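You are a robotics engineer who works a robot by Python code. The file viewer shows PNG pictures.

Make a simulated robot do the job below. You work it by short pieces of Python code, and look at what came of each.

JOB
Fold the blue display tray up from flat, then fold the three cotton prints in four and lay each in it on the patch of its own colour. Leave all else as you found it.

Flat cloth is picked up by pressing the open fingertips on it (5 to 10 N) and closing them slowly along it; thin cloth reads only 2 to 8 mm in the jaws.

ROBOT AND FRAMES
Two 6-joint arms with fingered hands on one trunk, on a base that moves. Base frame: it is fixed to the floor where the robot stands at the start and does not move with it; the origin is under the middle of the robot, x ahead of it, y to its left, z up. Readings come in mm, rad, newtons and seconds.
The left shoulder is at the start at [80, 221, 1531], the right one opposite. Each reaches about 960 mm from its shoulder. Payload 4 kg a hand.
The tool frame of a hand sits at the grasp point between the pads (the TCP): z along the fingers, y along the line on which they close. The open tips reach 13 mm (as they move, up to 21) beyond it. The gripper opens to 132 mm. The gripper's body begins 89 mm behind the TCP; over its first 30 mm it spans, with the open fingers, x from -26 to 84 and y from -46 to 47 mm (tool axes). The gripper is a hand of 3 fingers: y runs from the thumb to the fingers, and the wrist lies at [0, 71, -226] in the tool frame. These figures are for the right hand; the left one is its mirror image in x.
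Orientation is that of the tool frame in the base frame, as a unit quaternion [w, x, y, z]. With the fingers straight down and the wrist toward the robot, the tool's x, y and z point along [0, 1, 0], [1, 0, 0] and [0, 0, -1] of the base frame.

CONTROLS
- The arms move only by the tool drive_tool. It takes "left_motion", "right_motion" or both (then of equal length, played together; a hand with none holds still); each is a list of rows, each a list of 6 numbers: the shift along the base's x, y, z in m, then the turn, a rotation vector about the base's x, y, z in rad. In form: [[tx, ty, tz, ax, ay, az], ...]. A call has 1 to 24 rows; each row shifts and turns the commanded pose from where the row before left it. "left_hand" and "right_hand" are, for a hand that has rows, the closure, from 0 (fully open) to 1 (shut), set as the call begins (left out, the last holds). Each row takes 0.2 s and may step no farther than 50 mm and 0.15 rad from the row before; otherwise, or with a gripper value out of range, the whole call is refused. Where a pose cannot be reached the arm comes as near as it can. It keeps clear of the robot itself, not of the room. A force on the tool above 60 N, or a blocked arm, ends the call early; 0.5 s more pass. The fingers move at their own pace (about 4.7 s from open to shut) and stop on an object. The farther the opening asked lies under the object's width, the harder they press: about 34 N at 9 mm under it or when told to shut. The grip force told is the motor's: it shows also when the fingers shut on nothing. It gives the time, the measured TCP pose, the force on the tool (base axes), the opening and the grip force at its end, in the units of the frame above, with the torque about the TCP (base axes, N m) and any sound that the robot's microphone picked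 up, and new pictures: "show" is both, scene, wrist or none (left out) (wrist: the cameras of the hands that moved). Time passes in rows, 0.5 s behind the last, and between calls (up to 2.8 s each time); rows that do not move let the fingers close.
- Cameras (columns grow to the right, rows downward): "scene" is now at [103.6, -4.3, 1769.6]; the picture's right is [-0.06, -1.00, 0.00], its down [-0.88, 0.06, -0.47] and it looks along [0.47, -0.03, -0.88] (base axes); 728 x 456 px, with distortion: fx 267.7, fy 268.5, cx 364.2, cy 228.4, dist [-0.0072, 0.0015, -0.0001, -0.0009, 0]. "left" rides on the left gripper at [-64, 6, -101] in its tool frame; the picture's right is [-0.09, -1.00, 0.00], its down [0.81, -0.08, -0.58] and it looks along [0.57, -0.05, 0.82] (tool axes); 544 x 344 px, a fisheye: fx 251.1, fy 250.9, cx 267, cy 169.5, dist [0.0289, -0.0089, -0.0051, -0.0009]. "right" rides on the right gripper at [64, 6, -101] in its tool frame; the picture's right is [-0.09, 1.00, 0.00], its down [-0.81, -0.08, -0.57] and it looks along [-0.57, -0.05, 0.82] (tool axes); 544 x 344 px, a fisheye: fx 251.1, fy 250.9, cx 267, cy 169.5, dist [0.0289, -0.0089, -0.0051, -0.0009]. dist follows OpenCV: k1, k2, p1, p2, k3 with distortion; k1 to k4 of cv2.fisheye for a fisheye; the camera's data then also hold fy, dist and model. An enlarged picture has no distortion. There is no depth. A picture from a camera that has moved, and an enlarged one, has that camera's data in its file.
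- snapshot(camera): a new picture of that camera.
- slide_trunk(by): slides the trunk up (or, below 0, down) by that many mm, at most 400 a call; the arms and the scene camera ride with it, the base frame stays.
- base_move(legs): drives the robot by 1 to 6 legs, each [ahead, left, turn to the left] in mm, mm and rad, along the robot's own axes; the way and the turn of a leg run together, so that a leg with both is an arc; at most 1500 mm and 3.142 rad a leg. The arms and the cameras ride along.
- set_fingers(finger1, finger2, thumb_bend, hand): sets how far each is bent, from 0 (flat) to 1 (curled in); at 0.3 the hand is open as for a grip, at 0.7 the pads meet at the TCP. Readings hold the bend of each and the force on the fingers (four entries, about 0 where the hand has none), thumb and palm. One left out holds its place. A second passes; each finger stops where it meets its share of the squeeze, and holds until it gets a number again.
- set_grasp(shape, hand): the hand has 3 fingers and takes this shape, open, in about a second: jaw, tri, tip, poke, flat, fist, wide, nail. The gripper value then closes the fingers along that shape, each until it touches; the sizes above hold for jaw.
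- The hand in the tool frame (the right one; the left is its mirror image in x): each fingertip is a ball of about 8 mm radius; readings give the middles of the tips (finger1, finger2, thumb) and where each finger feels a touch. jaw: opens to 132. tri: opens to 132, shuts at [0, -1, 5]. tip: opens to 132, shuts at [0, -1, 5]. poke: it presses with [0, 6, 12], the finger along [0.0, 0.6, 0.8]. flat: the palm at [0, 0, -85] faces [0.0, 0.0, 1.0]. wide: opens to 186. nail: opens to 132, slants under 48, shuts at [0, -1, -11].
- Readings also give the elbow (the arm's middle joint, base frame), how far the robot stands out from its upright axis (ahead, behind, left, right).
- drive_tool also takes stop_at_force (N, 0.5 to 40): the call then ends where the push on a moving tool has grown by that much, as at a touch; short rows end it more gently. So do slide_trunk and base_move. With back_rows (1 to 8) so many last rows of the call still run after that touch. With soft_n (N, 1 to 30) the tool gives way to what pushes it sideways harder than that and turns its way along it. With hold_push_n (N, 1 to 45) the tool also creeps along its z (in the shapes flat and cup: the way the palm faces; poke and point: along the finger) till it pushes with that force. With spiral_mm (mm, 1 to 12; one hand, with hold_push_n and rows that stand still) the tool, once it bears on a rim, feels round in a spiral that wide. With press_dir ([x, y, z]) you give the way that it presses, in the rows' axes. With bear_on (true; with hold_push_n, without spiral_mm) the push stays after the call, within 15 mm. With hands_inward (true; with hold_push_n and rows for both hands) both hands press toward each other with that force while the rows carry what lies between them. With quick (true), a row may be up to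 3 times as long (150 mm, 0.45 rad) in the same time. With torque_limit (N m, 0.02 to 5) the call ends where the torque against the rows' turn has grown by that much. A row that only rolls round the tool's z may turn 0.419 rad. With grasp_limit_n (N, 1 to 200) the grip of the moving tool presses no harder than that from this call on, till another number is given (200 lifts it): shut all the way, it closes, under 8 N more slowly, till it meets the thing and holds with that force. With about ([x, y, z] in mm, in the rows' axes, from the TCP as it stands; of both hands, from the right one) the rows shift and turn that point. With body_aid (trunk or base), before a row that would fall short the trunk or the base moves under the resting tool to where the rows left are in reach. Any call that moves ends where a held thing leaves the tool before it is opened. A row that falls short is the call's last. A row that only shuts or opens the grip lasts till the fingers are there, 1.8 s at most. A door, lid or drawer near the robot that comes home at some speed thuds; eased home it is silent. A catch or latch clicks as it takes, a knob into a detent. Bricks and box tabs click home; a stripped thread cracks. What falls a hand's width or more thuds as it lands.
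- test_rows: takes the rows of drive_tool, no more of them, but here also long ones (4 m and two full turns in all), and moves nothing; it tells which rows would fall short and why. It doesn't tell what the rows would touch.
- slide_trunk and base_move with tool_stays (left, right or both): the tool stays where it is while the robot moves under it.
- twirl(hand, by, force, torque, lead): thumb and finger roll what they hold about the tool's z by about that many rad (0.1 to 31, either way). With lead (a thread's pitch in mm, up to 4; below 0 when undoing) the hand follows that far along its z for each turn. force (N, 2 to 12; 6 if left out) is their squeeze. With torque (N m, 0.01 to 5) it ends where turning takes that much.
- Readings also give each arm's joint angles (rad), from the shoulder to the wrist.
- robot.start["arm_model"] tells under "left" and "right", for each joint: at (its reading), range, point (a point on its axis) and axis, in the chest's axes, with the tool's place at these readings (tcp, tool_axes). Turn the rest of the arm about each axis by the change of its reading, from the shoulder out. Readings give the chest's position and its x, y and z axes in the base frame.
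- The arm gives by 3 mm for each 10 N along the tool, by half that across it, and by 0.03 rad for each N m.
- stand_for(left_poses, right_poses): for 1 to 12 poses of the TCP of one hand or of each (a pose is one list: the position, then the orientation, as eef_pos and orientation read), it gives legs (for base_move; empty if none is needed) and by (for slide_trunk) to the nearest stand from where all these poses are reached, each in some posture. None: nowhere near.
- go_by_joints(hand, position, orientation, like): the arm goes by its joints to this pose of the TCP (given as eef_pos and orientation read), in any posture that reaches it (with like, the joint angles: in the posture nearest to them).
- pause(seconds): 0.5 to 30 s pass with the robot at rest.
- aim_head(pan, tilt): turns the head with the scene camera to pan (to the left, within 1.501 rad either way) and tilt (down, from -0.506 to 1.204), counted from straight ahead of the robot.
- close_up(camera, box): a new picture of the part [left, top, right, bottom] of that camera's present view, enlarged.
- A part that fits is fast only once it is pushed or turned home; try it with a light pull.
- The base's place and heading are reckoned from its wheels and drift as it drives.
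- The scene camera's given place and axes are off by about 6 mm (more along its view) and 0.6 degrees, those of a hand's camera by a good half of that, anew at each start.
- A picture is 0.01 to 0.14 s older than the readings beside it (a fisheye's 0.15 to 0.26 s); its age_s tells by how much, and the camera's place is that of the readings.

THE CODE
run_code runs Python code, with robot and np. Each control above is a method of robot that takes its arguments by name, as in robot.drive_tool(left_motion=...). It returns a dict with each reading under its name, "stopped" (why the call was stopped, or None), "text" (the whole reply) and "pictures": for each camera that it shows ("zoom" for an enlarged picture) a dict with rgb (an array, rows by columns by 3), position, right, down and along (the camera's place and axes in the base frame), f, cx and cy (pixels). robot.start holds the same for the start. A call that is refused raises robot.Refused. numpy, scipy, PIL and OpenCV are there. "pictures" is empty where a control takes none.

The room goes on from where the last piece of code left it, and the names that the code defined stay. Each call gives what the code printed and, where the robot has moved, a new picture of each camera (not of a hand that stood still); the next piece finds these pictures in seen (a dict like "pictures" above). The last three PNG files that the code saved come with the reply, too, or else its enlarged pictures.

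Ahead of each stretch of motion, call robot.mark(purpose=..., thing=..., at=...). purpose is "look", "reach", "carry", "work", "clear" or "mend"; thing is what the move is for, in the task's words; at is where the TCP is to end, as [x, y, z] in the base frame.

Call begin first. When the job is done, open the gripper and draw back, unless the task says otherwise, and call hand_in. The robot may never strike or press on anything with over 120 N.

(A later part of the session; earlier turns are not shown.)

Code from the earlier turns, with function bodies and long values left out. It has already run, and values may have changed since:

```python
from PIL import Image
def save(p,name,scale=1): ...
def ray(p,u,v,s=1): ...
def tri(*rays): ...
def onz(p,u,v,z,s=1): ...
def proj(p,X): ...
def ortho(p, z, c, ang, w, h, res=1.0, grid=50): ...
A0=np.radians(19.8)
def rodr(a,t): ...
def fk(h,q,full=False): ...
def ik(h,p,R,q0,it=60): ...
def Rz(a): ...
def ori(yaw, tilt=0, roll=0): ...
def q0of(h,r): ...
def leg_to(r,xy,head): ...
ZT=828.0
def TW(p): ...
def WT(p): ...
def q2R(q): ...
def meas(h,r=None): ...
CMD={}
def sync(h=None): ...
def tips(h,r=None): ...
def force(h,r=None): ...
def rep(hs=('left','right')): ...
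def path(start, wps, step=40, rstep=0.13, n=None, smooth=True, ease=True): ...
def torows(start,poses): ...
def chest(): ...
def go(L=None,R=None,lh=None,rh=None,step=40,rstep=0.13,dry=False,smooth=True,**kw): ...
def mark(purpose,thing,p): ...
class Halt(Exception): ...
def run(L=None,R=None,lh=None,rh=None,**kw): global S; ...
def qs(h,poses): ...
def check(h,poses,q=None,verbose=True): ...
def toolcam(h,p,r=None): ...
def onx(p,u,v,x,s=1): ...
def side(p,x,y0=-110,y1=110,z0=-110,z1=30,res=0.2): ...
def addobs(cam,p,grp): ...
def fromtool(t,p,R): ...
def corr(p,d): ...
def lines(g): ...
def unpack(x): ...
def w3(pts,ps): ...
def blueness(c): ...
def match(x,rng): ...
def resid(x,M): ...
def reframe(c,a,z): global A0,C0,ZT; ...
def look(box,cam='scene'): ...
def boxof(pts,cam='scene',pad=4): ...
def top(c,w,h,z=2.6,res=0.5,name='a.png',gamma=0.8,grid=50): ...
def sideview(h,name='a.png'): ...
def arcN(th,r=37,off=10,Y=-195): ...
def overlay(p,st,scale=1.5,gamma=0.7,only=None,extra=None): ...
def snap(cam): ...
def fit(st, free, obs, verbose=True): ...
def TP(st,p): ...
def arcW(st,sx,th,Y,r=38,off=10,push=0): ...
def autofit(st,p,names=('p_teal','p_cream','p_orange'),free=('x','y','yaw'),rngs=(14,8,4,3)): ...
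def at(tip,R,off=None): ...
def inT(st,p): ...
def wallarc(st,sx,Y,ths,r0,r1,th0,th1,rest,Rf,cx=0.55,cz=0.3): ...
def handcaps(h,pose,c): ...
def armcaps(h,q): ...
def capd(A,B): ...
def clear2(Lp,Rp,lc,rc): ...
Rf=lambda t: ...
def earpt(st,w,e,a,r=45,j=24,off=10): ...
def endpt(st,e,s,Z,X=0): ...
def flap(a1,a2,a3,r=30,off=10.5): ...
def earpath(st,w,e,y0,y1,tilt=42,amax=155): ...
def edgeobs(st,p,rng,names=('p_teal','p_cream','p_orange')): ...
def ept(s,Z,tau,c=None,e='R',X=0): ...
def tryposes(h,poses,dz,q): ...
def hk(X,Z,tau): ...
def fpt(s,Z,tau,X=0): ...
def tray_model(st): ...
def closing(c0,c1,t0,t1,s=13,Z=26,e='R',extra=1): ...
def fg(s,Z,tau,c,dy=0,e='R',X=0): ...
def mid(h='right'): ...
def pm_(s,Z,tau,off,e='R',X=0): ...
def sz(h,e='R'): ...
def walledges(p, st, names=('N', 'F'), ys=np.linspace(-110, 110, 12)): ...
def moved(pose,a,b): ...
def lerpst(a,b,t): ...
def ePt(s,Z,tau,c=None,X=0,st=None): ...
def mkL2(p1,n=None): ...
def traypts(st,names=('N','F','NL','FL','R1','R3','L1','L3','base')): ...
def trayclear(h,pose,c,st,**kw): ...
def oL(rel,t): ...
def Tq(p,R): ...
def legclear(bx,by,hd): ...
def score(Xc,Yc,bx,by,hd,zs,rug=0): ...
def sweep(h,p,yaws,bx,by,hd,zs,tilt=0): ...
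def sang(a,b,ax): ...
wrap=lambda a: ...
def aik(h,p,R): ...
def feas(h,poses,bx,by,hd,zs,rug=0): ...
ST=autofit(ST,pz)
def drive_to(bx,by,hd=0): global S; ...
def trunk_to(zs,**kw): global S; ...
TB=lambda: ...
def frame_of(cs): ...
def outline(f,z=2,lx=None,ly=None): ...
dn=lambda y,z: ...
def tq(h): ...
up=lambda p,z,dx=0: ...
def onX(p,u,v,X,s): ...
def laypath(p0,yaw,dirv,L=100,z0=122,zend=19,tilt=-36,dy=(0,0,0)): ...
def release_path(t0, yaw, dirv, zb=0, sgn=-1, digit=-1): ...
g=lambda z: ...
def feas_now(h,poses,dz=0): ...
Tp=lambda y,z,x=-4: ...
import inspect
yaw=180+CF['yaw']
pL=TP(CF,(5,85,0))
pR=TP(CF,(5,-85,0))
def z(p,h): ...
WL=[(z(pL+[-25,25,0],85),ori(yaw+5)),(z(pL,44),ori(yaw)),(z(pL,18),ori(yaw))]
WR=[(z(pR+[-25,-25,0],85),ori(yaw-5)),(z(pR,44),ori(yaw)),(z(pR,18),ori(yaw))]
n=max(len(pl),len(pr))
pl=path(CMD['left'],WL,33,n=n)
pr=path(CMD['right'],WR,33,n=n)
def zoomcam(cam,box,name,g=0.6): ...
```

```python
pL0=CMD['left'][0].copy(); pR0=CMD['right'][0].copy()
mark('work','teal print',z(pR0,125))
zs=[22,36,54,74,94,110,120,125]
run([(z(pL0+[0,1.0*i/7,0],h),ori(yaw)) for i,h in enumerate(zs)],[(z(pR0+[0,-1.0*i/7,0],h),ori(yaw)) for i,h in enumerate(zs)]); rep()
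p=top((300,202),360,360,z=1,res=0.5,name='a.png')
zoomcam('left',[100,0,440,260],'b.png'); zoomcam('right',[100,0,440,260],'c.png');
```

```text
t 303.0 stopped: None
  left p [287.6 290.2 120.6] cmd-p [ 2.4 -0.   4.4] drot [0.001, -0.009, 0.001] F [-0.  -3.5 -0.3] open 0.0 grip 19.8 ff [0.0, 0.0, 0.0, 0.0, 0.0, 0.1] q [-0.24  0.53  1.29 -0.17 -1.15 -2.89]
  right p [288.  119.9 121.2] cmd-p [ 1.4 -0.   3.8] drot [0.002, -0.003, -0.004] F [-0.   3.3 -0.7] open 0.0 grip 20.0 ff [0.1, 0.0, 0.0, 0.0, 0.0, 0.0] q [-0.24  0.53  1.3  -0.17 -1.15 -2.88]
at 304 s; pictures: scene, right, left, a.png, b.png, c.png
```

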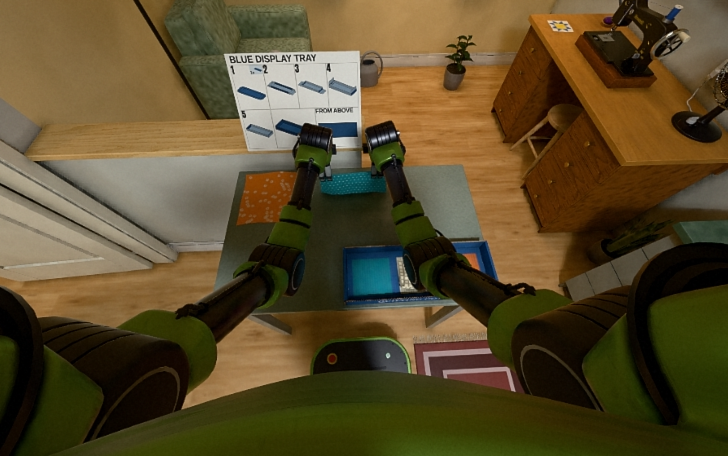

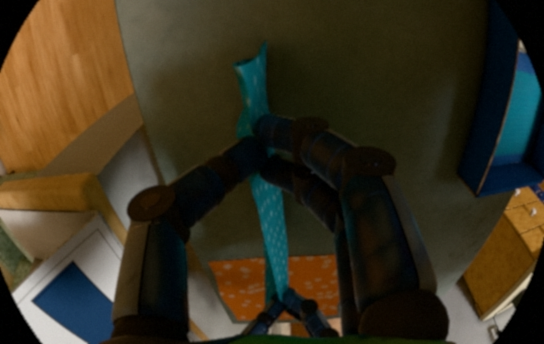

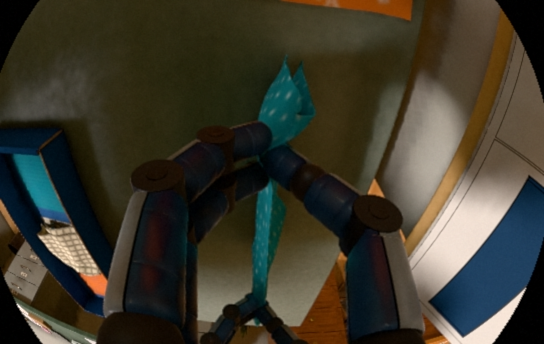

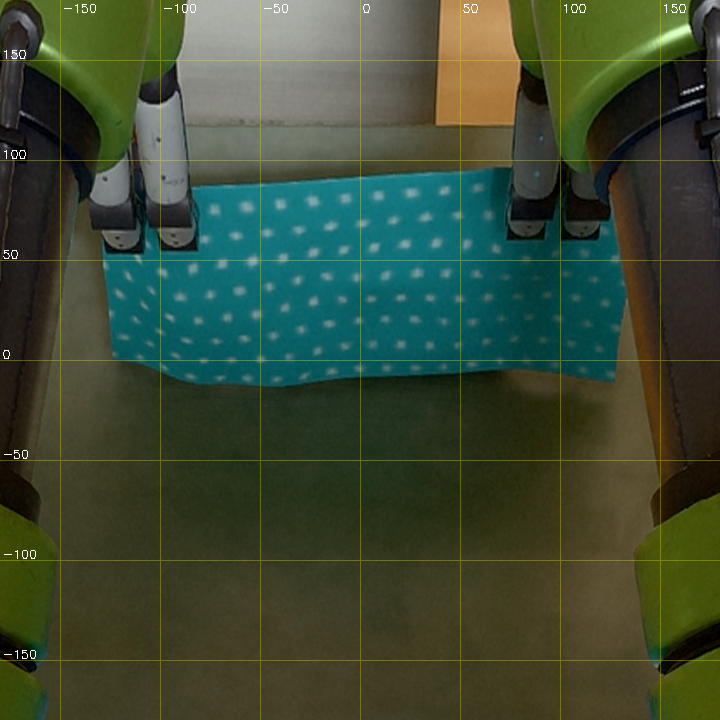

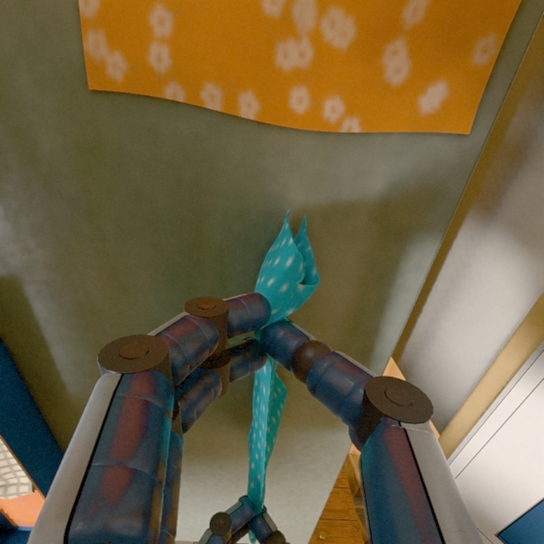

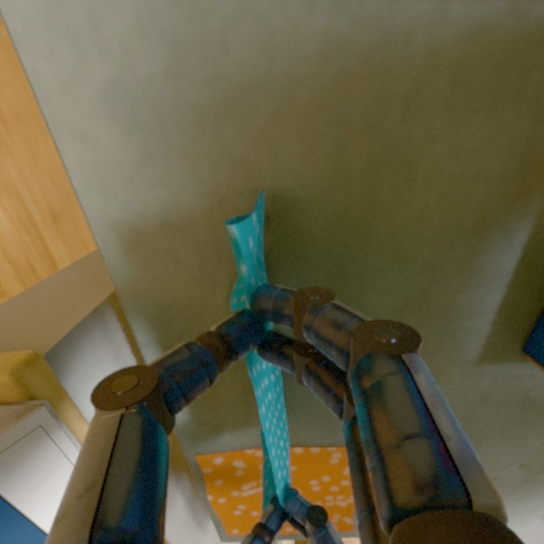

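```python
tow=np.array([-1.,0,0])
pL1=CMD['left'][0].copy(); pR1=CMD['right'][0].copy()
LL=laypath(pL1,yaw+3,tow,dy=(0,-1.5,0)); RR=laypath(pR1,yaw-1,tow,dy=(0,1.5,0))
pl=path(CMD['left'],LL,22,0.1); pr=path(CMD['right'],RR,22,0.1); n=max(len(pl),len(pr))
pl=path(CMD['left'],LL,22,0.1,n=n); pr=path(CMD['right'],RR,22,0.1,n=n)
print(n,clear2(pl,pr,1,1)); print(qs('left',pl).round(2)); print(qs('right',pr).round(2))
print([p.round(0).tolist() for p,_ in pl])
```

```text
9 (8.1, 'wrist/wrist')
[[-0.25  0.52  1.29 -0.21 -1.12 -2.83  0.  ]
 [-0.27  0.44  1.36 -0.26 -1.05 -2.78  0.01]
 [-0.29  0.34  1.46 -0.31 -0.97 -2.74  0.02]
 [-0.31  0.25  1.52 -0.39 -0.87 -2.68  0.02]
 [-0.33  0.17  1.56 -0.49 -0.77 -2.58  0.02]
 [-0.36  0.09  1.57 -0.63 -0.66 -2.44  0.  ]
 [-0.38  0.03  1.56 -0.84 -0.56 -2.23  0.  ]
 [-0.41 -0.02  1.53 -1.11 -0.5  -1.96  0.  ]
 [-0.42 -0.03  1.51 -1.22 -0.48 -1.84  0.01]]
[[-0.25  0.5   1.31 -0.2  -1.1  -2.85  0.  ]
 [-0.26  0.41  1.39 -0.24 -1.03 -2.82  0.01]
 [-0.28  0.32  1.48 -0.29 -0.95 -2.77  0.02]
 [-0.3   0.23  1.54 -0.36 -0.85 -2.71  0.01]
 [-0.32  0.15  1.57 -0.45 -0.74 -2.62  0.02]
 [-0.35  0.08  1.58 -0.59 -0.62 -2.49  0.  ]
 [-0.37  0.02  1.57 -0.8  -0.52 -2.28  0.  ]
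 [-0.39 -0.03  1.54 -1.07 -0.46 -2.    0.  ]
 [-0.4  -0.04  1.52 -1.19 -0.44 -1.88  0.02]]
[[287.0, 290.0, 120.0], [276.0, 289.0, 106.0], [260.0, 289.0, 95.0], [245.0, 289.0, 83.0], [232.0, 289.0, 70.0], [220.0, 289.0, 57.0], [208.0, 289.0, 41.0], [195.0, 289.0, 27.0], [189.0, 289.0, 19.0]]
at 304 s; pictures: none, as the robot has not moved
```

```python
mark('work','teal print',pr[-1][0])
run(pl,pr); rep()
print(tips('left'),tips('right'))
p=top((250,202),360,360,z=3,res=0.5,name='a.png')
zoomcam('left',[100,0,440,260],'b.png'); zoomcam('right',[100,0,440,260],'c.png');
```

```text
t 306.3 stopped: None
  left p [186.8 289.   15.7] cmd-p [ 2.2 -0.3  3.3] drot [0.003, -0.006, 0.004] F [-1.6 -1.6  5.7] open 0.0 grip 19.7 ff [3.0, 1.2, 0.0, 0.1, 0.0, 0.0] q [-0.42 -0.04  1.52 -1.21 -0.48 -1.85]
  right p [186.5 120.5  15.5] cmd-p [1.9 0.9 3.5] drot [0.003, -0.006, 0.003] F [1.1 1.7 0.8] open 0.0 grip 19.8 ff [0.0, 0.0, 0.0, 0.0, 0.1, 0.0] q [-0.41 -0.05  1.52 -1.19 -0.45 -1.88]
[[182.73 300.67   6.78]
 [184.56 276.23   7.45]
 [192.37 288.93  14.92]] [[186.53 108.43  10.7 ]
 [187.39 132.52   9.26]
 [195.62 120.57  17.72]]
at 307 s; pictures: scene, right, left, a.png, b.png, c.png
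```

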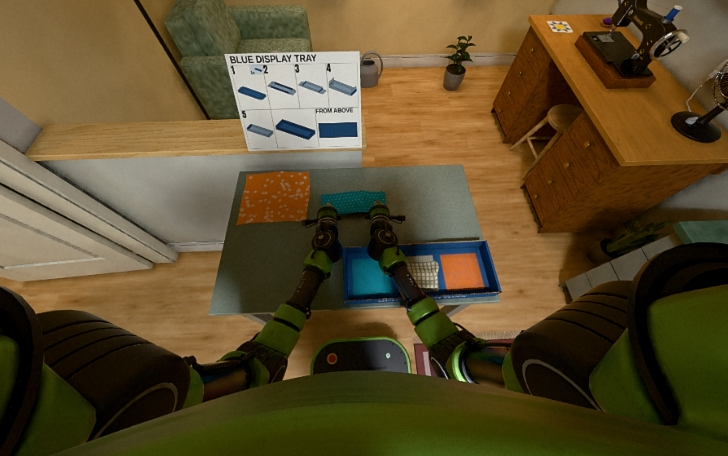

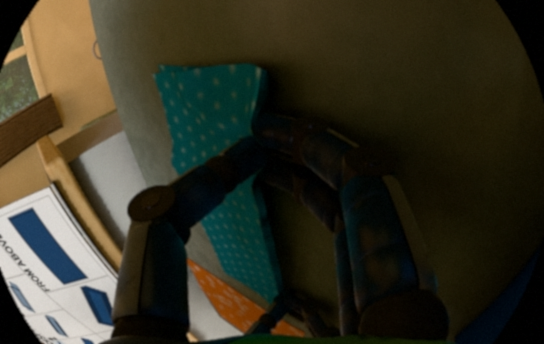

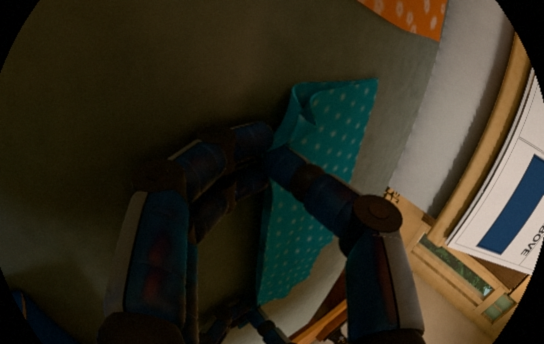

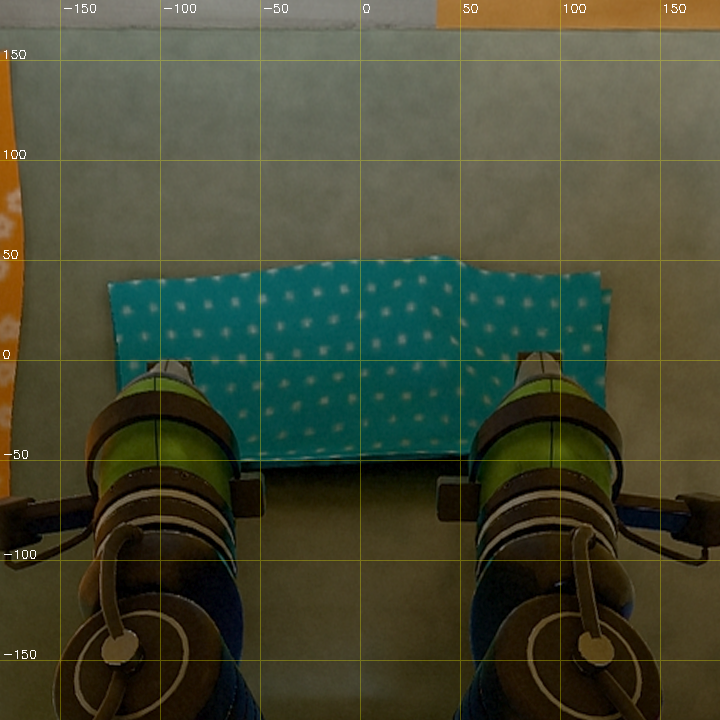

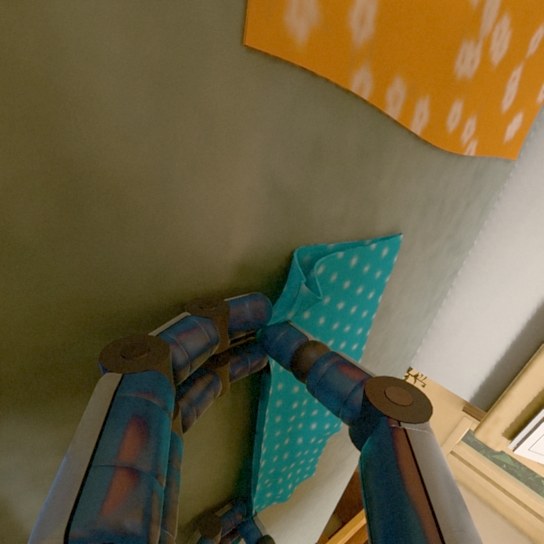

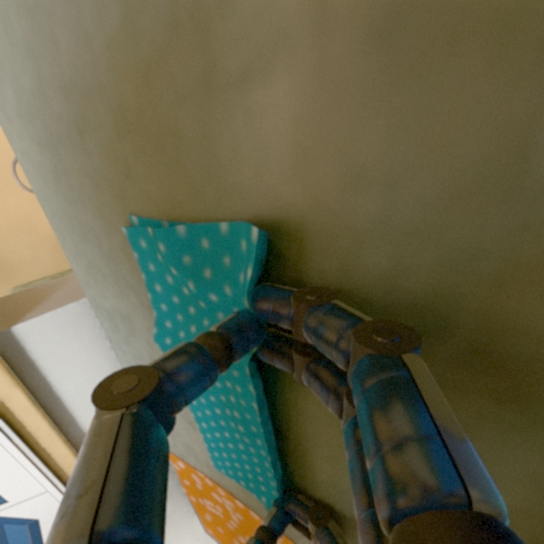

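```python
tL=tips('left')[2]; tR=tips('right')[2]
LL=release_path(tL,yaw+3,tow,zb=0.5); RR=release_path(tR,yaw-1,tow,zb=0.5)
print([p.round(0).tolist() for p,_ in LL]); print([p.round(0).tolist() for p,_ in RR])
print(CMD['left'][0],CMD['right'][0])
print(clear2(LL,RR,.85,.85)); print(qs('left',LL).round(2))
print(np.abs(np.array(torows(CMD['left'],LL))).round(3))
```

```text
[[179.0, 288.0, 18.0], [173.0, 288.0, 18.0], [164.0, 288.0, 19.0], [155.0, 288.0, 20.0], [145.0, 288.0, 20.0], [134.0, 288.0, 21.0], [125.0, 288.0, 30.0], [121.0, 288.0, 54.0]]
[[182.0, 121.0, 18.0], [176.0, 121.0, 18.0], [168.0, 121.0, 19.0], [159.0, 121.0, 20.0], [149.0, 121.0, 20.0], [138.0, 121.0, 21.0], [129.0, 121.0, 30.0], [124.0, 121.0, 54.0]]
[189.   288.64  19.  ] [188.41 121.36  19.  ]
(9.1, 'wrist/wrist')
[[-0.41 -0.03  1.55 -0.98 -0.53 -2.07  0.  ]
 [-0.4  -0.    1.58 -0.72 -0.63 -2.32  0.  ]
 [-0.38  0.04  1.6  -0.51 -0.77 -2.51  0.  ]
 [-0.37  0.06  1.61 -0.42 -0.87 -2.59  0.01]
 [-0.37  0.03  1.64 -0.43 -0.87 -2.58  0.  ]
 [-0.38  0.01  1.67 -0.44 -0.88 -2.57  0.  ]
 [-0.39 -0.02  1.72 -0.43 -0.91 -2.58  0.  ]
 [-0.39 -0.01  1.79 -0.39 -1.01 -2.63  0.01]]
[[0.01 0.   0.   0.04 0.08 0.  ]
 [0.01 0.   0.   0.05 0.11 0.  ]
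 [0.01 0.   0.   0.06 0.13 0.  ]
 [0.01 0.   0.   0.04 0.08 0.  ]
 [0.01 0.   0.   0.   0.   0.  ]
 [0.01 0.   0.   0.   0.   0.  ]
 [0.01 0.   0.01 0.   0.   0.  ]
 [0.01 0.   0.02 0.01 0.03 0.  ]]
at 307 s; pictures: none, as the robot has not moved
```

```python
L2=path(LL[-1],[(np.array([112,330,100.]),ori(yaw+10,-3)),(np.array([115,440,125.]),ori(205))],42,0.13,ease=False)
R2=path(RR[-1],[(np.array([118,95,95.]),ori(yaw-12,-3)),(np.array([135,45,112.]),ori(150))],42,0.13,n=len(L2),ease=False)
print(len(L2),clear2(LL+L2,RR+R2,.85,.85), np.abs(np.array(torows(RR[-1],R2))).max(0).round(3))
mark('clear','teal print',R2[-1][0])
run(LL+L2,RR+R2,0.85,0.85); rep()
p=top((220,202),360,280,z=4,res=0.4,name='a.png')
```

```text
5 (9.1, 'wrist/wrist') [0.01 0.01 0.02 0.01 0.05 0.11]
t 310.5 stopped: None
  left p [113.7 440.4 119.8] cmd-p [ 1.3 -0.4  5.2] drot [0.006, -0.008, -0.002] F [-0.4 -0.7 -0.5] open 20.2 grip 0.0 ff [0.1, 0.0, 0.0, 0.0, 0.0, 0.1] q [-0.04  0.05  1.97 -0.3  -1.4  -2.71]
  right p [133.6  44.3 108.1] cmd-p [1.4 0.7 3.9] drot [-0.003, -0.01, -0.001] F [ 0.2  0.3 -0.4] open 21.4 grip 0.0 ff [0.1, 0.1, 0.0, 0.1, 0.0, 0.0] q [-0.23  0.12  1.85 -0.46 -1.44 -2.45]
at 310 s; pictures: scene, right, left, a.png
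```

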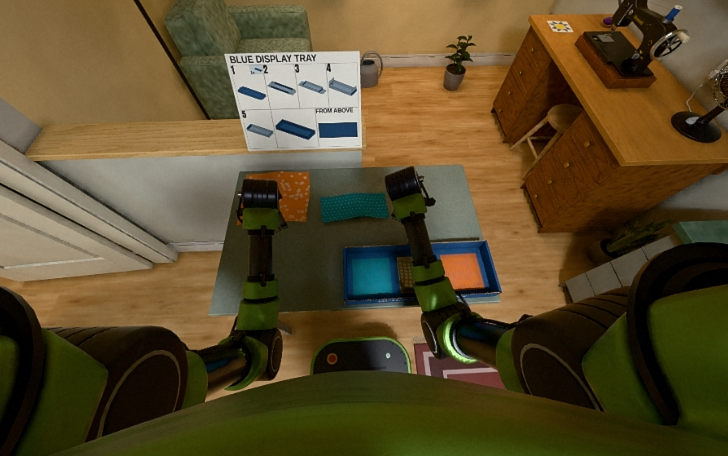

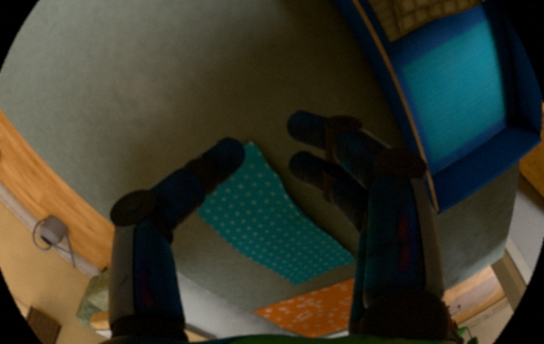

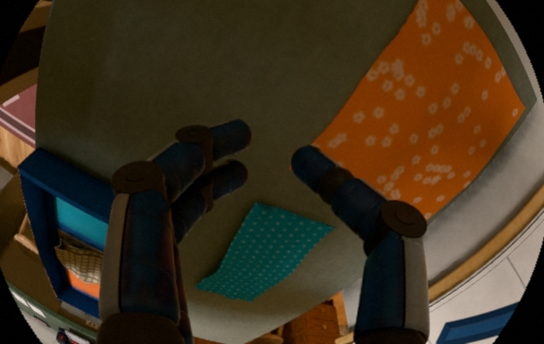

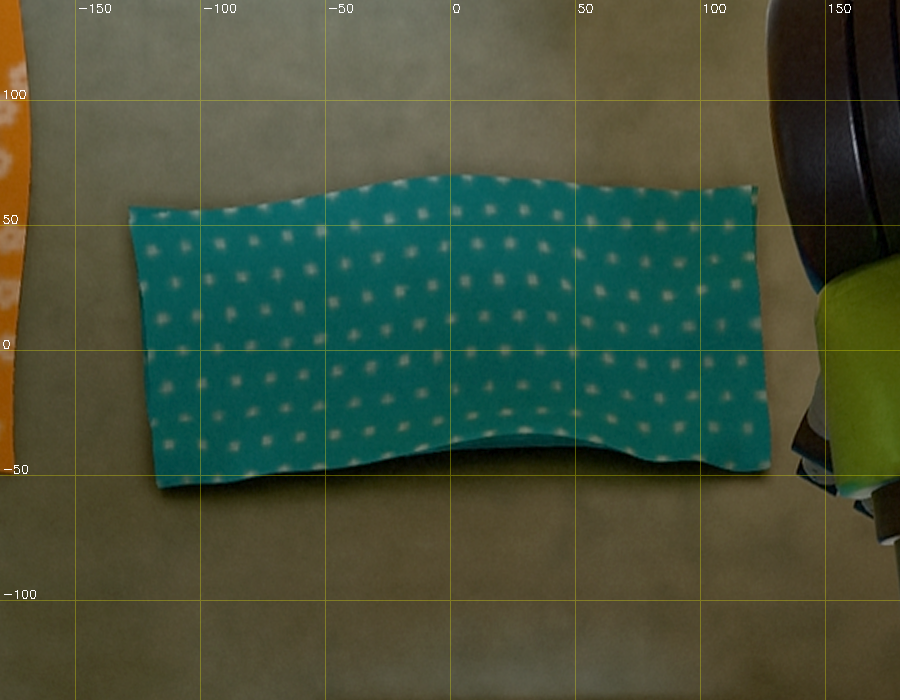

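```python
sync()
SF=frame_of([(220+u-1.5,202-r) for r,u in [(-129,57),(123,66),(128,-47),(-117,-55)]]); print(SF)
print('ST',ST); ST['x']=-43
def seq2(pin,yaw,Yc,tl,sg=1,xt=-4):
    K2=[(0,135,20),(4,120,21),(14,110,22),(32,99,23),(53,82,24),(73,62,26),(90,42,tl-1),(102,28,tl),(107,22,tl)]
    return [(TP(ST,(xt,Yc+sg*(58-d),zz)),ori(yaw,t)) for d,zz,t in K2]
for h in ('left','right'):
    print(h)
    for zs in (605,570,540):
        print(zs,feas(h,[(np.r_[227,197,14.],ori(93)),(np.r_[227,197,60.],ori(93))],-413,207,0,zs).round(2).tolist())
    for zs in (605,680,740,770):
        print(zs); print(feas(h,[(TP(ST,(-4,209,175)),ori(90,20))]+seq2(None,90,150.7,28)[::4],-413,207,0,zs).round(2))
```

```text
{'x': np.float64(223.75), 'y': np.float64(200.75), 'yaw': np.float64(3.139928280154907), 'lx': np.float64(112.82065413744063), 'ly': np.float64(248.64532973695685)}
ST {'x': -41.5, 'y': -2.3, 'N': 90, 'z': 0, 'yaw': 0.5, 'roll': 0, 'pitch': 0, 'NR': 90, 'NL': 90, 'F': 88.5, 'FR': 90, 'R1': 89, 'R2': 90, 'R3': 90, 'FL': 90, 'L1': 89, 'L2': 90, 'L3': 90}
left
605 [[-0.28, 0.62, 0.81, 0.7, -1.25, 1.74, 689.38], [-0.28, 0.59, 1.0, 0.67, -1.38, 1.84, 666.12]]
570 [[-0.28, 0.6, 0.96, 0.67, -1.35, 1.82, 671.47], [-0.28, 0.59, 1.11, 0.66, -1.46, 1.91, 650.04]]
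540 [[-0.28, 0.59, 1.06, 0.66, -1.42, 1.88, 657.21], [-0.28, 0.59, 1.19, 0.66, -1.53, 1.96, 637.47]]
605
[[ -0.68   0.1    2.12   0.3   -1.97   2.4  418.89]
 [ -0.68   0.05   2.05   0.28  -1.86   2.36 439.02]
 [ -0.81   0.12   1.79   0.2   -1.71   2.42 508.4 ]
 [ -0.91   0.24   1.45   0.13  -1.53   2.49 588.25]]
680
[[ -0.68   0.01   1.98   0.28  -1.76   2.33 458.49]
 [ -0.68  -0.01   1.89   0.27  -1.65   2.3  483.21]
 [ -0.81   0.1    1.6    0.2   -1.5    2.38 554.4 ]
 [ -0.91   0.27   1.19   0.14  -1.3    2.46 635.85]]
740
[[ -0.68  -0.02   1.84   0.27  -1.59   2.28 496.1 ]
 [ -0.68  -0.03   1.73   0.27  -1.48   2.25 523.63]
 [ -0.81   0.11   1.41   0.2   -1.32   2.35 595.47]
 [ -0.91   0.33   0.91   0.15  -1.09   2.42 677.51]]
770
[[ -0.68  -0.03   1.76   0.27  -1.51   2.26 516.49]
 [ -0.68  -0.03   1.64   0.28  -1.4    2.23 545.2 ]
 [ -0.81   0.13   1.3    0.21  -1.23   2.33 617.16]
 [ -0.91   0.4    0.7    0.16  -0.95   2.4  699.34]]
right
605 [[-0.47, 0.94, 0.21, -0.63, -1.5, -1.0, 727.26], [-0.47, 0.8, 0.63, -0.64, -1.72, -1.16, 705.25]]
570 [[-0.47, 0.82, 0.56, -0.63, -1.68, -1.13, 710.3], [-0.47, 0.76, 0.8, -0.65, -1.83, -1.24, 690.08]]
540 [[-0.47, 0.77, 0.73, -0.64, -1.78, -1.21, 696.84], [-0.46, 0.75, 0.9, -0.67, -1.9, -1.3, 678.25]]
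605
[[ -0.63   0.06   2.16  -0.41  -2.39  -1.22 407.17]
 [ -0.63   0.01   2.09  -0.37  -2.28  -1.16 427.55]
 [ -0.45  -0.13   2.07  -0.28  -2.05  -1.24 432.63]
 [ -0.24  -0.22   1.97  -0.21  -1.79  -1.38 461.12]]
680
[[ -0.63  -0.02   2.02  -0.34  -2.18  -1.11 447.82]
 [ -0.63  -0.05   1.92  -0.32  -2.07  -1.07 472.81]
 [ -0.45  -0.16   1.88  -0.26  -1.83  -1.17 485.88]
 [ -0.24  -0.21   1.74  -0.2   -1.58  -1.33 520.48]]
740
[[ -0.63  -0.06   1.87  -0.31  -2.01  -1.05 486.26]
 [ -0.63  -0.07   1.77  -0.29  -1.9   -1.01 514.06]
 [ -0.45  -0.15   1.69  -0.25  -1.67  -1.13 532.26]
 [ -0.24  -0.18   1.53  -0.21  -1.41  -1.3  570.63]]
770
[[ -0.63  -0.07   1.8   -0.3   -1.93  -1.02 507.05]
 [ -0.63  -0.07   1.68  -0.29  -1.82  -0.98 536.01]
 [ -0.45  -0.14   1.59  -0.25  -1.58  -1.11 556.42]
 [ -0.24  -0.15   1.41  -0.21  -1.32  -1.28 596.39]]
at 310 s; pictures: none, as the robot has not moved
```

```python
y2=90+2.5
pin=np.array([226.,196.5,0])
W=[(np.array([185,125,100.]),ori(120,0.5)),(z(pin,87),ori(y2,1))]
pr=path(CMD['right'],W,35,0.14)
print(len(pr),clear2([CMD['left']],pr,.85,.73)); print(feas_now('right',pr).round(2))
```

```text
9 (92.7, 'wrist/wrist')
[[ -0.25   0.16   1.79  -0.5   -1.47  -2.37 508.75]
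 [ -0.3    0.22   1.7   -0.57  -1.53  -2.22 530.35]
 [ -0.34   0.29   1.61  -0.63  -1.59  -2.08 553.22]
 [ -0.37   0.36   1.5   -0.67  -1.65  -1.93 576.96]
 [ -0.4    0.43   1.38  -0.69  -1.71  -1.79 601.25]
 [ -0.42   0.51   1.25  -0.7   -1.76  -1.64 625.88]
 [ -0.44   0.59   1.1   -0.69  -1.8   -1.48 650.59]
 [ -0.46   0.68   0.93  -0.66  -1.82  -1.32 675.09]
 [ -0.46   0.74   0.83  -0.63  -1.83  -1.23 687.19]]
at 310 s; pictures: none, as the robot has not moved
```

```python
mark('reach','teal print',z(pin,16))
run(None,pr,None,0.73); rep(('right',))
m=meas('right')[0]
S=robot.slide_trunk(by=float(24-m[2]),stop_at_force=8) if False else robot.slide_trunk(by=float(30-m[2]))
sync(); rep(); print(WT(S['chest position']))
zoomcam('right',[60,0,480,300],'b.png');
```

```text
t 313.5 stopped: None
  right p [226.1 196.3  86.9] cmd-p [-0.1  0.2  0.1] drot [0.001, -0.003, 0.005] F [0.  0.4 0. ] open 35.5 grip 0.1 ff [0.0, 0.0, 0.0, 0.0, 0.0, 0.0] q [-0.46  0.72  0.87 -0.64 -1.85 -1.24]
t 314.6 stopped: None
  left p [113.7 440.7  63.7] cmd-p [0. 0. 0.] drot [0.0, 0.0, 0.0] F [-0.2 -0.3 -0.3] open 20.2 grip 0.0 ff [0.1, 0.0, 0.0, 0.1, 0.1, 0.0] q [-0.04  0.05  1.98 -0.3  -1.4  -2.71]
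  right p [226.2 196.3  30.3] cmd-p [0. 0. 0.] drot [0.0, 0.0, 0.0] F [ 0.2 -0.2  0.5] open 35.5 grip 0.1 ff [0.1, 0.0, 0.0, 0.1, 0.1, 0.1] q [-0.46  0.72  0.88 -0.64 -1.85 -1.24]
[-406.72  205.39  547.9 ]
at 315 s; pictures: scene, right, left, b.png
```

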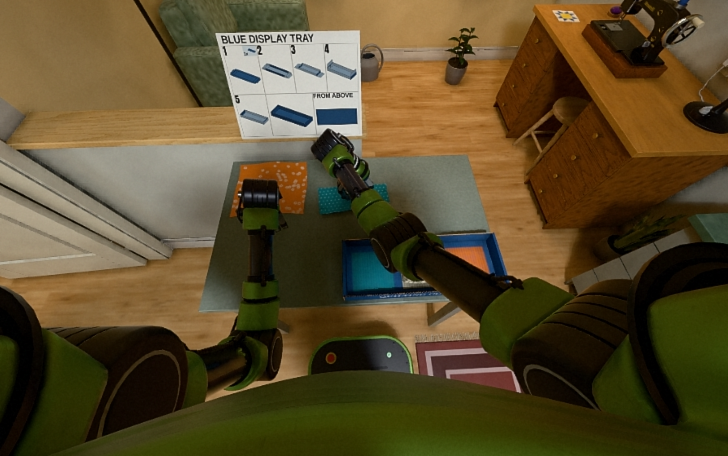

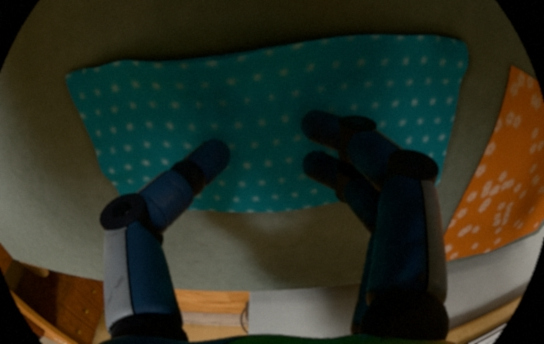

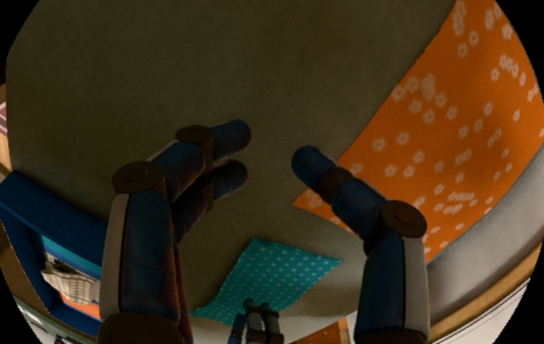

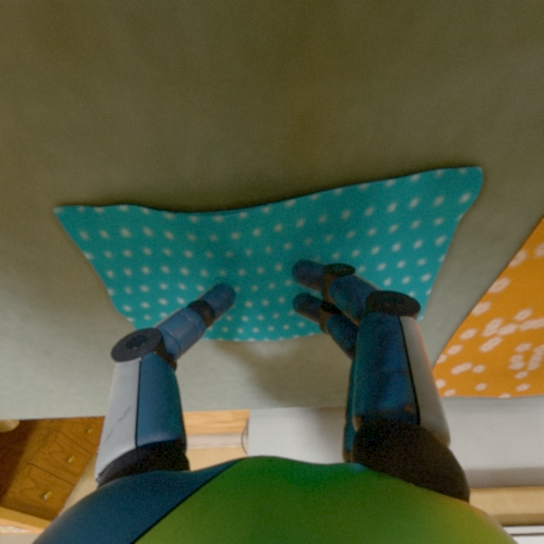

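```python
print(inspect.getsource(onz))
p=zoomcam('right',[60,0,480,300],'b.png')
for uv in [(55,208),(483,168),(110,307),(432,290),(200,212),(260,340)]:
    print(uv,[np.round(onz(p,uv,zz),1) for zz in (3,8)])
print(tips('right'))
```

```text
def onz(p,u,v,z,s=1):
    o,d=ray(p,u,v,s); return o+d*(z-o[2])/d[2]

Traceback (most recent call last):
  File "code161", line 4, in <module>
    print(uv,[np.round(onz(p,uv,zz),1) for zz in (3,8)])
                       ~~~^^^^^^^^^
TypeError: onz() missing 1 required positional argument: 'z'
at 315 s; pictures: b.png
```

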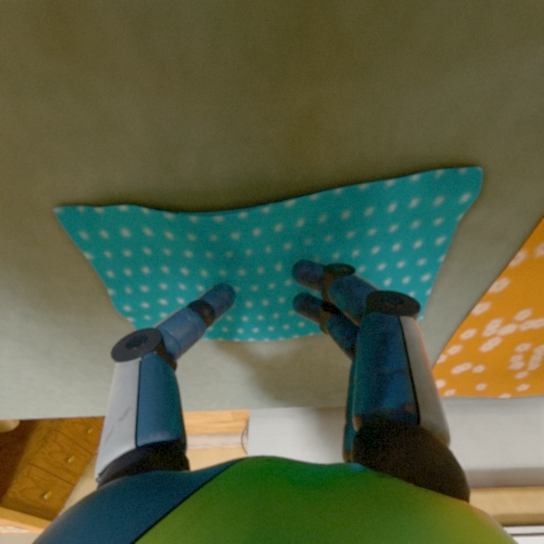

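```python
for uv in [(55,208),(483,168),(110,307),(432,290),(200,212),(260,340)]:
    print(uv,[WT(onz(p,*uv,ZT+zz)).round(1) for zz in (3,8)])
print(tips('right'))
```

```text
(55, 208) [array([173.3,  77.1,   3. ]), array([172.8,  81.8,   8. ])]
(483, 168) [array([167.2, 319.6,   3. ]), array([167. , 314.9,   8. ])]
(110, 307) [array([243.7,  73.6,   3. ]), array([240.6,  78.4,   8. ])]
(432, 290) [array([244.3, 325.5,   3. ]), array([241.1, 320.5,   8. ])]
(200, 212) [array([180.1, 160.8,   3. ]), array([179.4, 162.2,   8. ])]
(260, 340) [array([288.1, 189.6,   3. ]), array([283.2, 189.9,   8. ])]
[[213.95 220.65  24.55]
 [237.32 221.95  25.39]
 [227.68 168.91  26.34]]
at 315 s; pictures: none, as the robot has not moved
```

```python
c=CMD['right']
run(None,[(z(c[0],23),c[1]),(z(c[0],20),c[1])])
run(None,[CMD['right']]*5,hold_push_n=8); rep(('right',)); print(tips('right'))
mark('work','teal print',CMD['right'][0])
run(None,[CMD['right']]*9,None,1,hold_push_n=8,grasp_limit_n=20); rep(('right',)); print(tips('right'))
p=zoomcam('right',[60,0,480,300],'b.png')
```

```text
t 317.0 stopped: None
  >> left_mean force: [-0.03, -0.69, -0.36]
  >> right_mean force: [0.16, -0.26, 5.75]
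  right p [226.4 196.5  15. ] cmd-p [0. 0. 0.] drot [0.0, 0.0, 0.0] F [ 0.2 -0.8  9.7] open 35.8 grip 0.0 ff [0.0, 0.0, 0.1, 0.0, 0.1, 0.0] q [-0.47  0.73  0.8  -0.63 -1.8  -1.21]
[[213.78 221.96  11.04]
 [237.49 222.1   10.11]
 [227.85 169.06  11.05]]
t 320.9 stopped: None
  >> left_mean force: [0.05, -0.7, -0.49]
  >> right_mean force: [-0.15, 1.56, 6.96]
  right p [226.4 197.2  14.1] cmd-p [0. 0. 0.] drot [0.0, 0.0, 0.0] F [0.2 1.7 7.6] open 5.0 grip 20.2 ff [0.0, 0.0, 0.1, 0.0, 0.0, 0.1] q [-0.47  0.73  0.81 -0.63 -1.8  -1.2 ]
[[214.28 204.09  10.01]
 [238.17 204.63   9.54]
 [227.   188.24  12.04]]
at 321 s; pictures: scene, right, b.png
```

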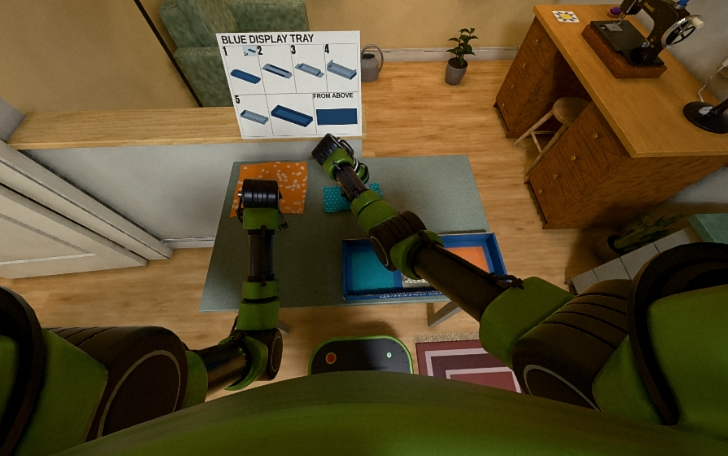

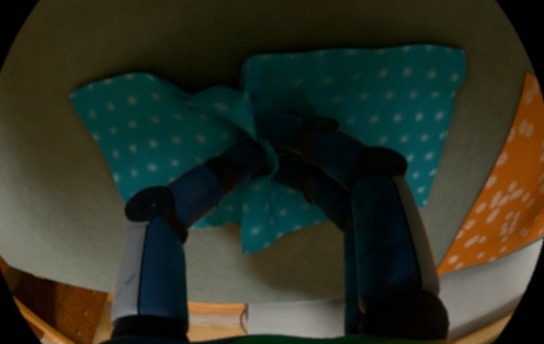

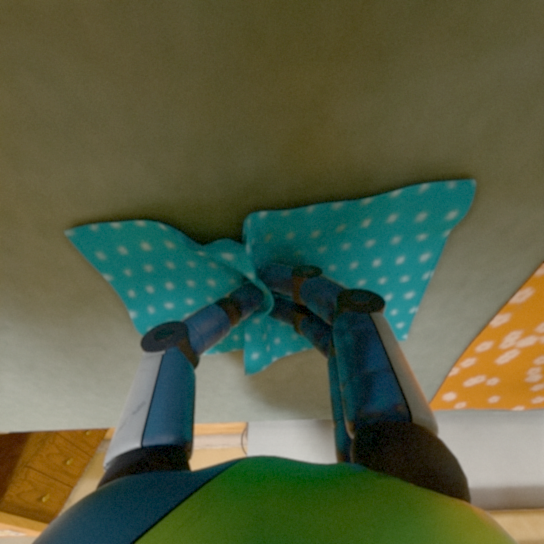

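```python
mark('carry','teal print',z(CMD['right'][0],225))
trunk_to(760); rep()
p=zoomcam('right',[60,0,480,300],'b.png')
m=meas('right')[0]
q=look(boxof([(m[0]+i*90,m[1]+j*90,zz) for i in(-1,1) for j in (-1,1) for zz in (80,260)])); Image.fromarray(q['rgb']).save('a.png')
p=zoomcam('left',[60,100,480,344],'c.png')
```

```text
None chest [-407.  205.  760.]
t 324.0 stopped: None
  left p [113.4 440.9 274. ] cmd-p [0. 0. 0.] drot [0.0, 0.0, 0.0] F [-0.1 -0.6 -0.7] open 20.2 grip 0.0 ff [0.0, 0.1, 0.0, 0.1, 0.1, 0.1] q [-0.04  0.04  1.97 -0.3  -1.4  -2.71]
  right p [226.2 196.3 220.5] cmd-p [0. 0. 0.] drot [0.0, 0.0, 0.0] F [ 0.5 -0.2 -1. ] open 4.8 grip 20.0 ff [0.0, 0.1, 0.1, 0.0, 0.0, 0.0] q [-0.47  0.73  0.79 -0.63 -1.79 -1.19]
at 324 s; pictures: scene, right, left, b.png, a.png, c.png
```

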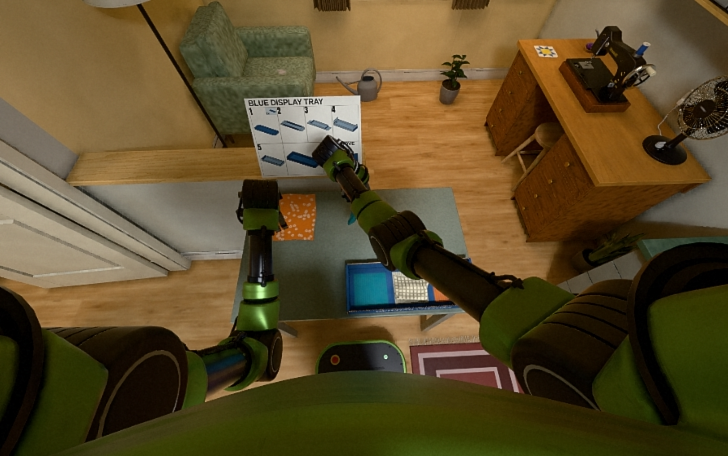

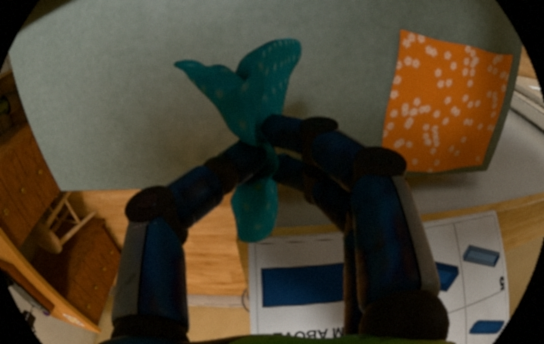

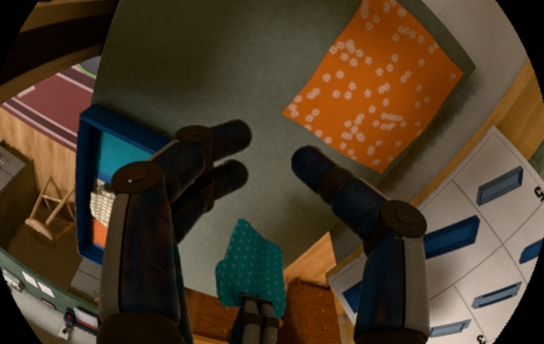

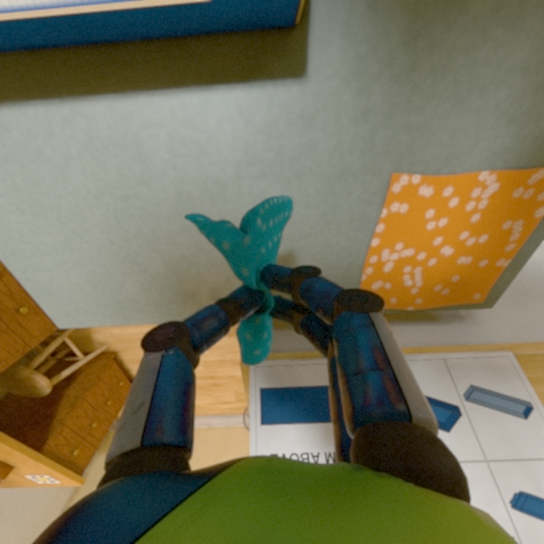

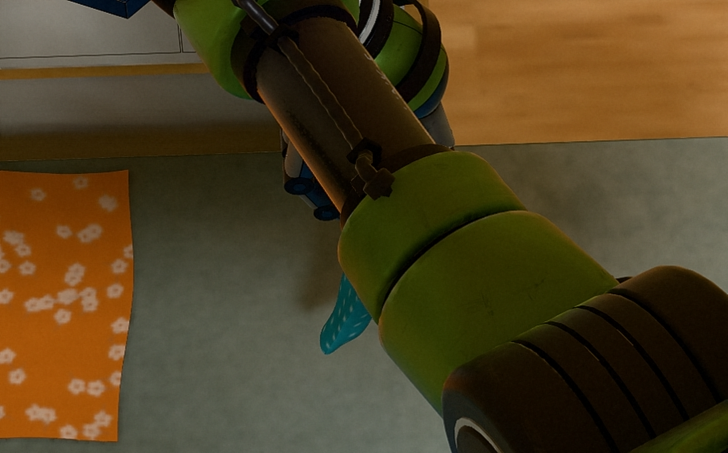

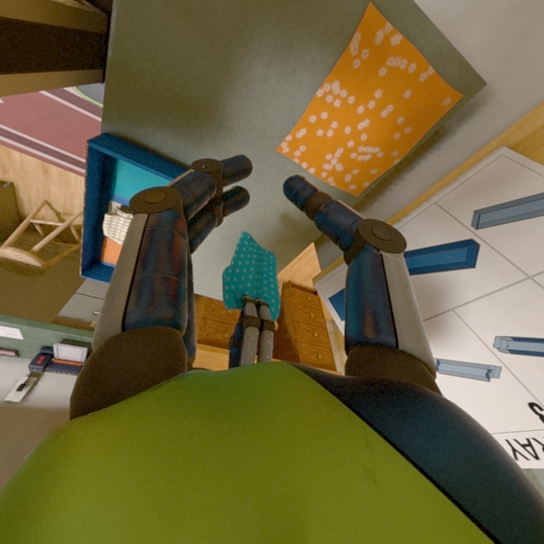

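```python
pr_=zoomcam('right',[120,0,400,260],'b.png'); pl_=zoomcam('left',[190,200,310,330],'c.png')
q=look(boxof([(m[0]+i*90,m[1]+j*90,zz) for i in(-1,1) for j in (-1,1) for zz in (80,260)]))
```

```text
at 324 s; pictures: b.png, c.png
```

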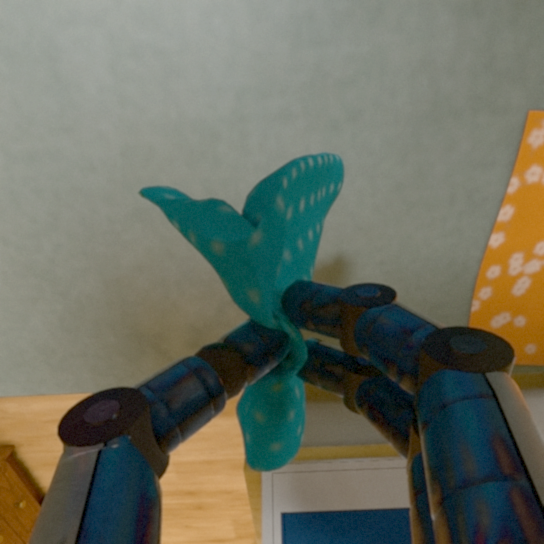

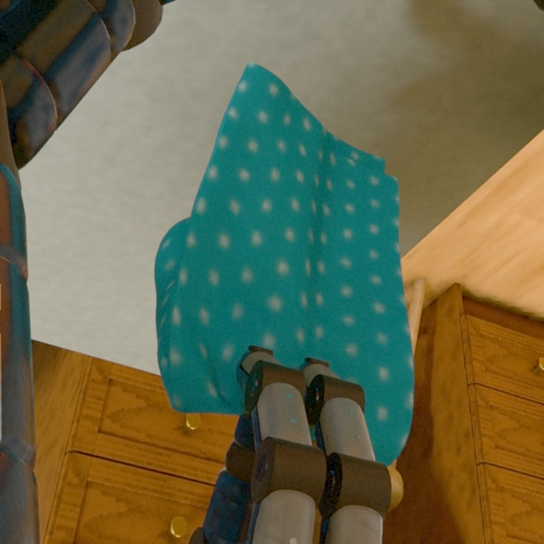

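```python
x,e=tri(ray(pr_,338,158),ray(pl_,250,63),ray(q,325,353)); print('finger-side near corner',WT(x)-m,e)
x,e=tri(ray(pr_,338,158),ray(pl_,250,63)); print(WT(x)-m,e)
o,d=ray(pr_,140,191)
for s_ in range(120,260,20):
    P=WT(o+d*s_); print(s_,(P-m).round(0),np.linalg.norm(P-m).round(0),np.round(proj(pl_,TW(P)),0))
for nm,uv in (('far corner',(398,178)),('far corner2',(384,158)),('bulge',(165,235)),('ridge near',(175,410)),('ridge far',(392,468))):
    o,d=ray(pl_,*uv); 
    print(nm,[ (WT(o+d*((TW(m+[0,yy,0])-o)@Rz(A0)[:,1])/(d@Rz(A0)[:,1]))-m).round(0).tolist() for yy in (-40,0,20)])
```

```text
finger-side near corner [ -40.19   29.7  -120.34] [0.7, 2.3, 2.7]
[ -39.26   29.94 -118.29] [0.6, 0.6]
120 [-47. -39. -10.] 62.0 [[124. 366.]]
140 [-44. -46. -28.] 69.0 [[135. 329.]]
160 [-41. -53. -47.] 82.0 [[144. 295.]]
180 [-38. -60. -66.] 96.0 [[152. 265.]]
200 [-35. -66. -84.] 113.0 [[159. 238.]]
220 [ -32.  -73. -103.] 130.0 [[166. 214.]]
240 [ -29.  -80. -121.] 148.0 [[172. 191.]]
far corner [[88.0, -40.0, -149.0], [60.0, 0.0, -113.0], [47.0, 20.0, -95.0]]
far corner2 [[79.0, -40.0, -159.0], [52.0, -0.0, -122.0], [39.0, 20.0, -104.0]]
bulge [[-41.0, -40.0, -69.0], [-53.0, -0.0, -43.0], [-59.0, 20.0, -30.0]]
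ridge near [[-23.0, -40.0, 0.0], [-37.0, -0.0, 19.0], [-44.0, 20.0, 28.0]]
ridge far [[77.0, -40.0, 0.0], [51.0, 0.0, 18.0], [38.0, 20.0, 28.0]]
at 324 s; pictures: none, as the robot has not moved
```

```python
ST.update(x=-43,y=1,yaw=0.2)
K3=[(300,142,8),(262,138,12),(222,129,17),(186,112,21),(156,90,24),(131,64,27),(113,43,29),(102,29,30),(99,25,30)]
P3=[(TP(ST,(-2,yy,zz)),ori(90+ST['yaw'],t)) for yy,zz,t in K3]
print(feas_now('right',P3).round(2))
print(clear2([CMD['left']],P3,.85,1))
for ps in P3: print(trayclear('right',ps,1,ST))
p=look(TB()); overlay(p,ST,1,0.7)
```

```text
[[ -0.89   0.2    1.4   -0.38  -2.03  -0.78 596.75]
 [ -0.81   0.09   1.54  -0.36  -1.97  -0.85 567.48]
 [ -0.7   -0.02   1.65  -0.32  -1.88  -0.93 543.71]
 [ -0.58  -0.1    1.68  -0.28  -1.76  -1.02 536.08]
 [ -0.47  -0.15   1.66  -0.25  -1.63  -1.1  541.28]
 [ -0.36  -0.17   1.6   -0.21  -1.51  -1.19 555.5 ]
 [ -0.28  -0.18   1.53  -0.19  -1.41  -1.26 570.13]
 [ -0.23  -0.17   1.48  -0.17  -1.35  -1.3  580.96]
 [ -0.22  -0.17   1.47  -0.17  -1.34  -1.31 584.08]]
(18.7, 'fore/wrist')
(92.8, 't2/L1')
(74.1, 't2/L1')
(64.2, 't2/L3')
(60.7, 'f2/L3')
(66.7, 'f2/L3')
(65.3, 'f2/N')
(63.7, 'f2/N')
(60.9, 'cam/N')
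(57.0, 'cam/N')
at 324 s; pictures: 545_zoom.png
```

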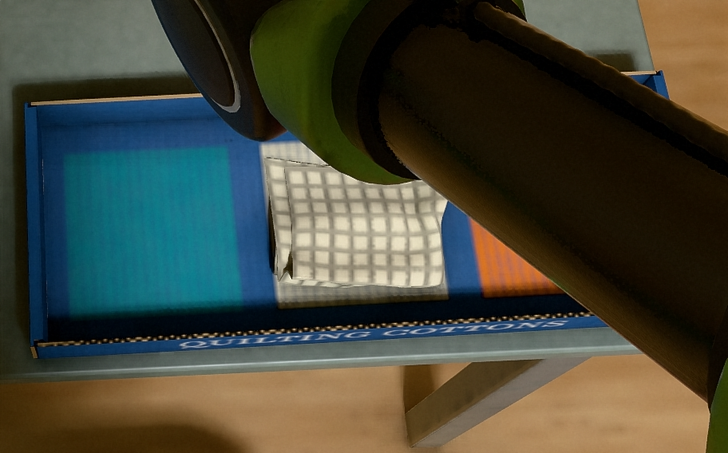

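```python
im=overlay(p,ST,1.5,0.7)
print(type(im)); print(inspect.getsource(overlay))
for yy,zz,t in [(315,140,12),(315,140,16),(315,140,20),(315,160,20),(315,190,20)]:
    print(yy,zz,t,feas_now('right',[(TP(ST,(-4,yy,zz)),ori(90,t))]).round(2))
```

```text
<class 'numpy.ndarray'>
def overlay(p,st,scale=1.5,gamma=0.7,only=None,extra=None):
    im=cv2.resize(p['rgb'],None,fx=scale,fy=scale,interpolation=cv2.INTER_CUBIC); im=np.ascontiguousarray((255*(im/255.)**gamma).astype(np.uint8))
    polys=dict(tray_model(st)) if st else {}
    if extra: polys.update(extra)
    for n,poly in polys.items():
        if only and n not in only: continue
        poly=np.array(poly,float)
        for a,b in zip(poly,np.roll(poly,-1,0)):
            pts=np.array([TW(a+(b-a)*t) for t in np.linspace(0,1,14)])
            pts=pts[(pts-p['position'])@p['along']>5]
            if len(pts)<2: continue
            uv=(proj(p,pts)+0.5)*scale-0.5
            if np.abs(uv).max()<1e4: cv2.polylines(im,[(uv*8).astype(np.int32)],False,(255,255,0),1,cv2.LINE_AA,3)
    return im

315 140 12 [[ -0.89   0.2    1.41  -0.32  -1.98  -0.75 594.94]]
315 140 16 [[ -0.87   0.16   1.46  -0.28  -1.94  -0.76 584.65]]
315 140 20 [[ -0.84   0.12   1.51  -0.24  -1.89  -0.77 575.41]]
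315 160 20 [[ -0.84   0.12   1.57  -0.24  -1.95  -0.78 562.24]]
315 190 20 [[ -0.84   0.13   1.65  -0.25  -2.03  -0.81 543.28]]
at 324 s; pictures: none, as the robot has not moved
```

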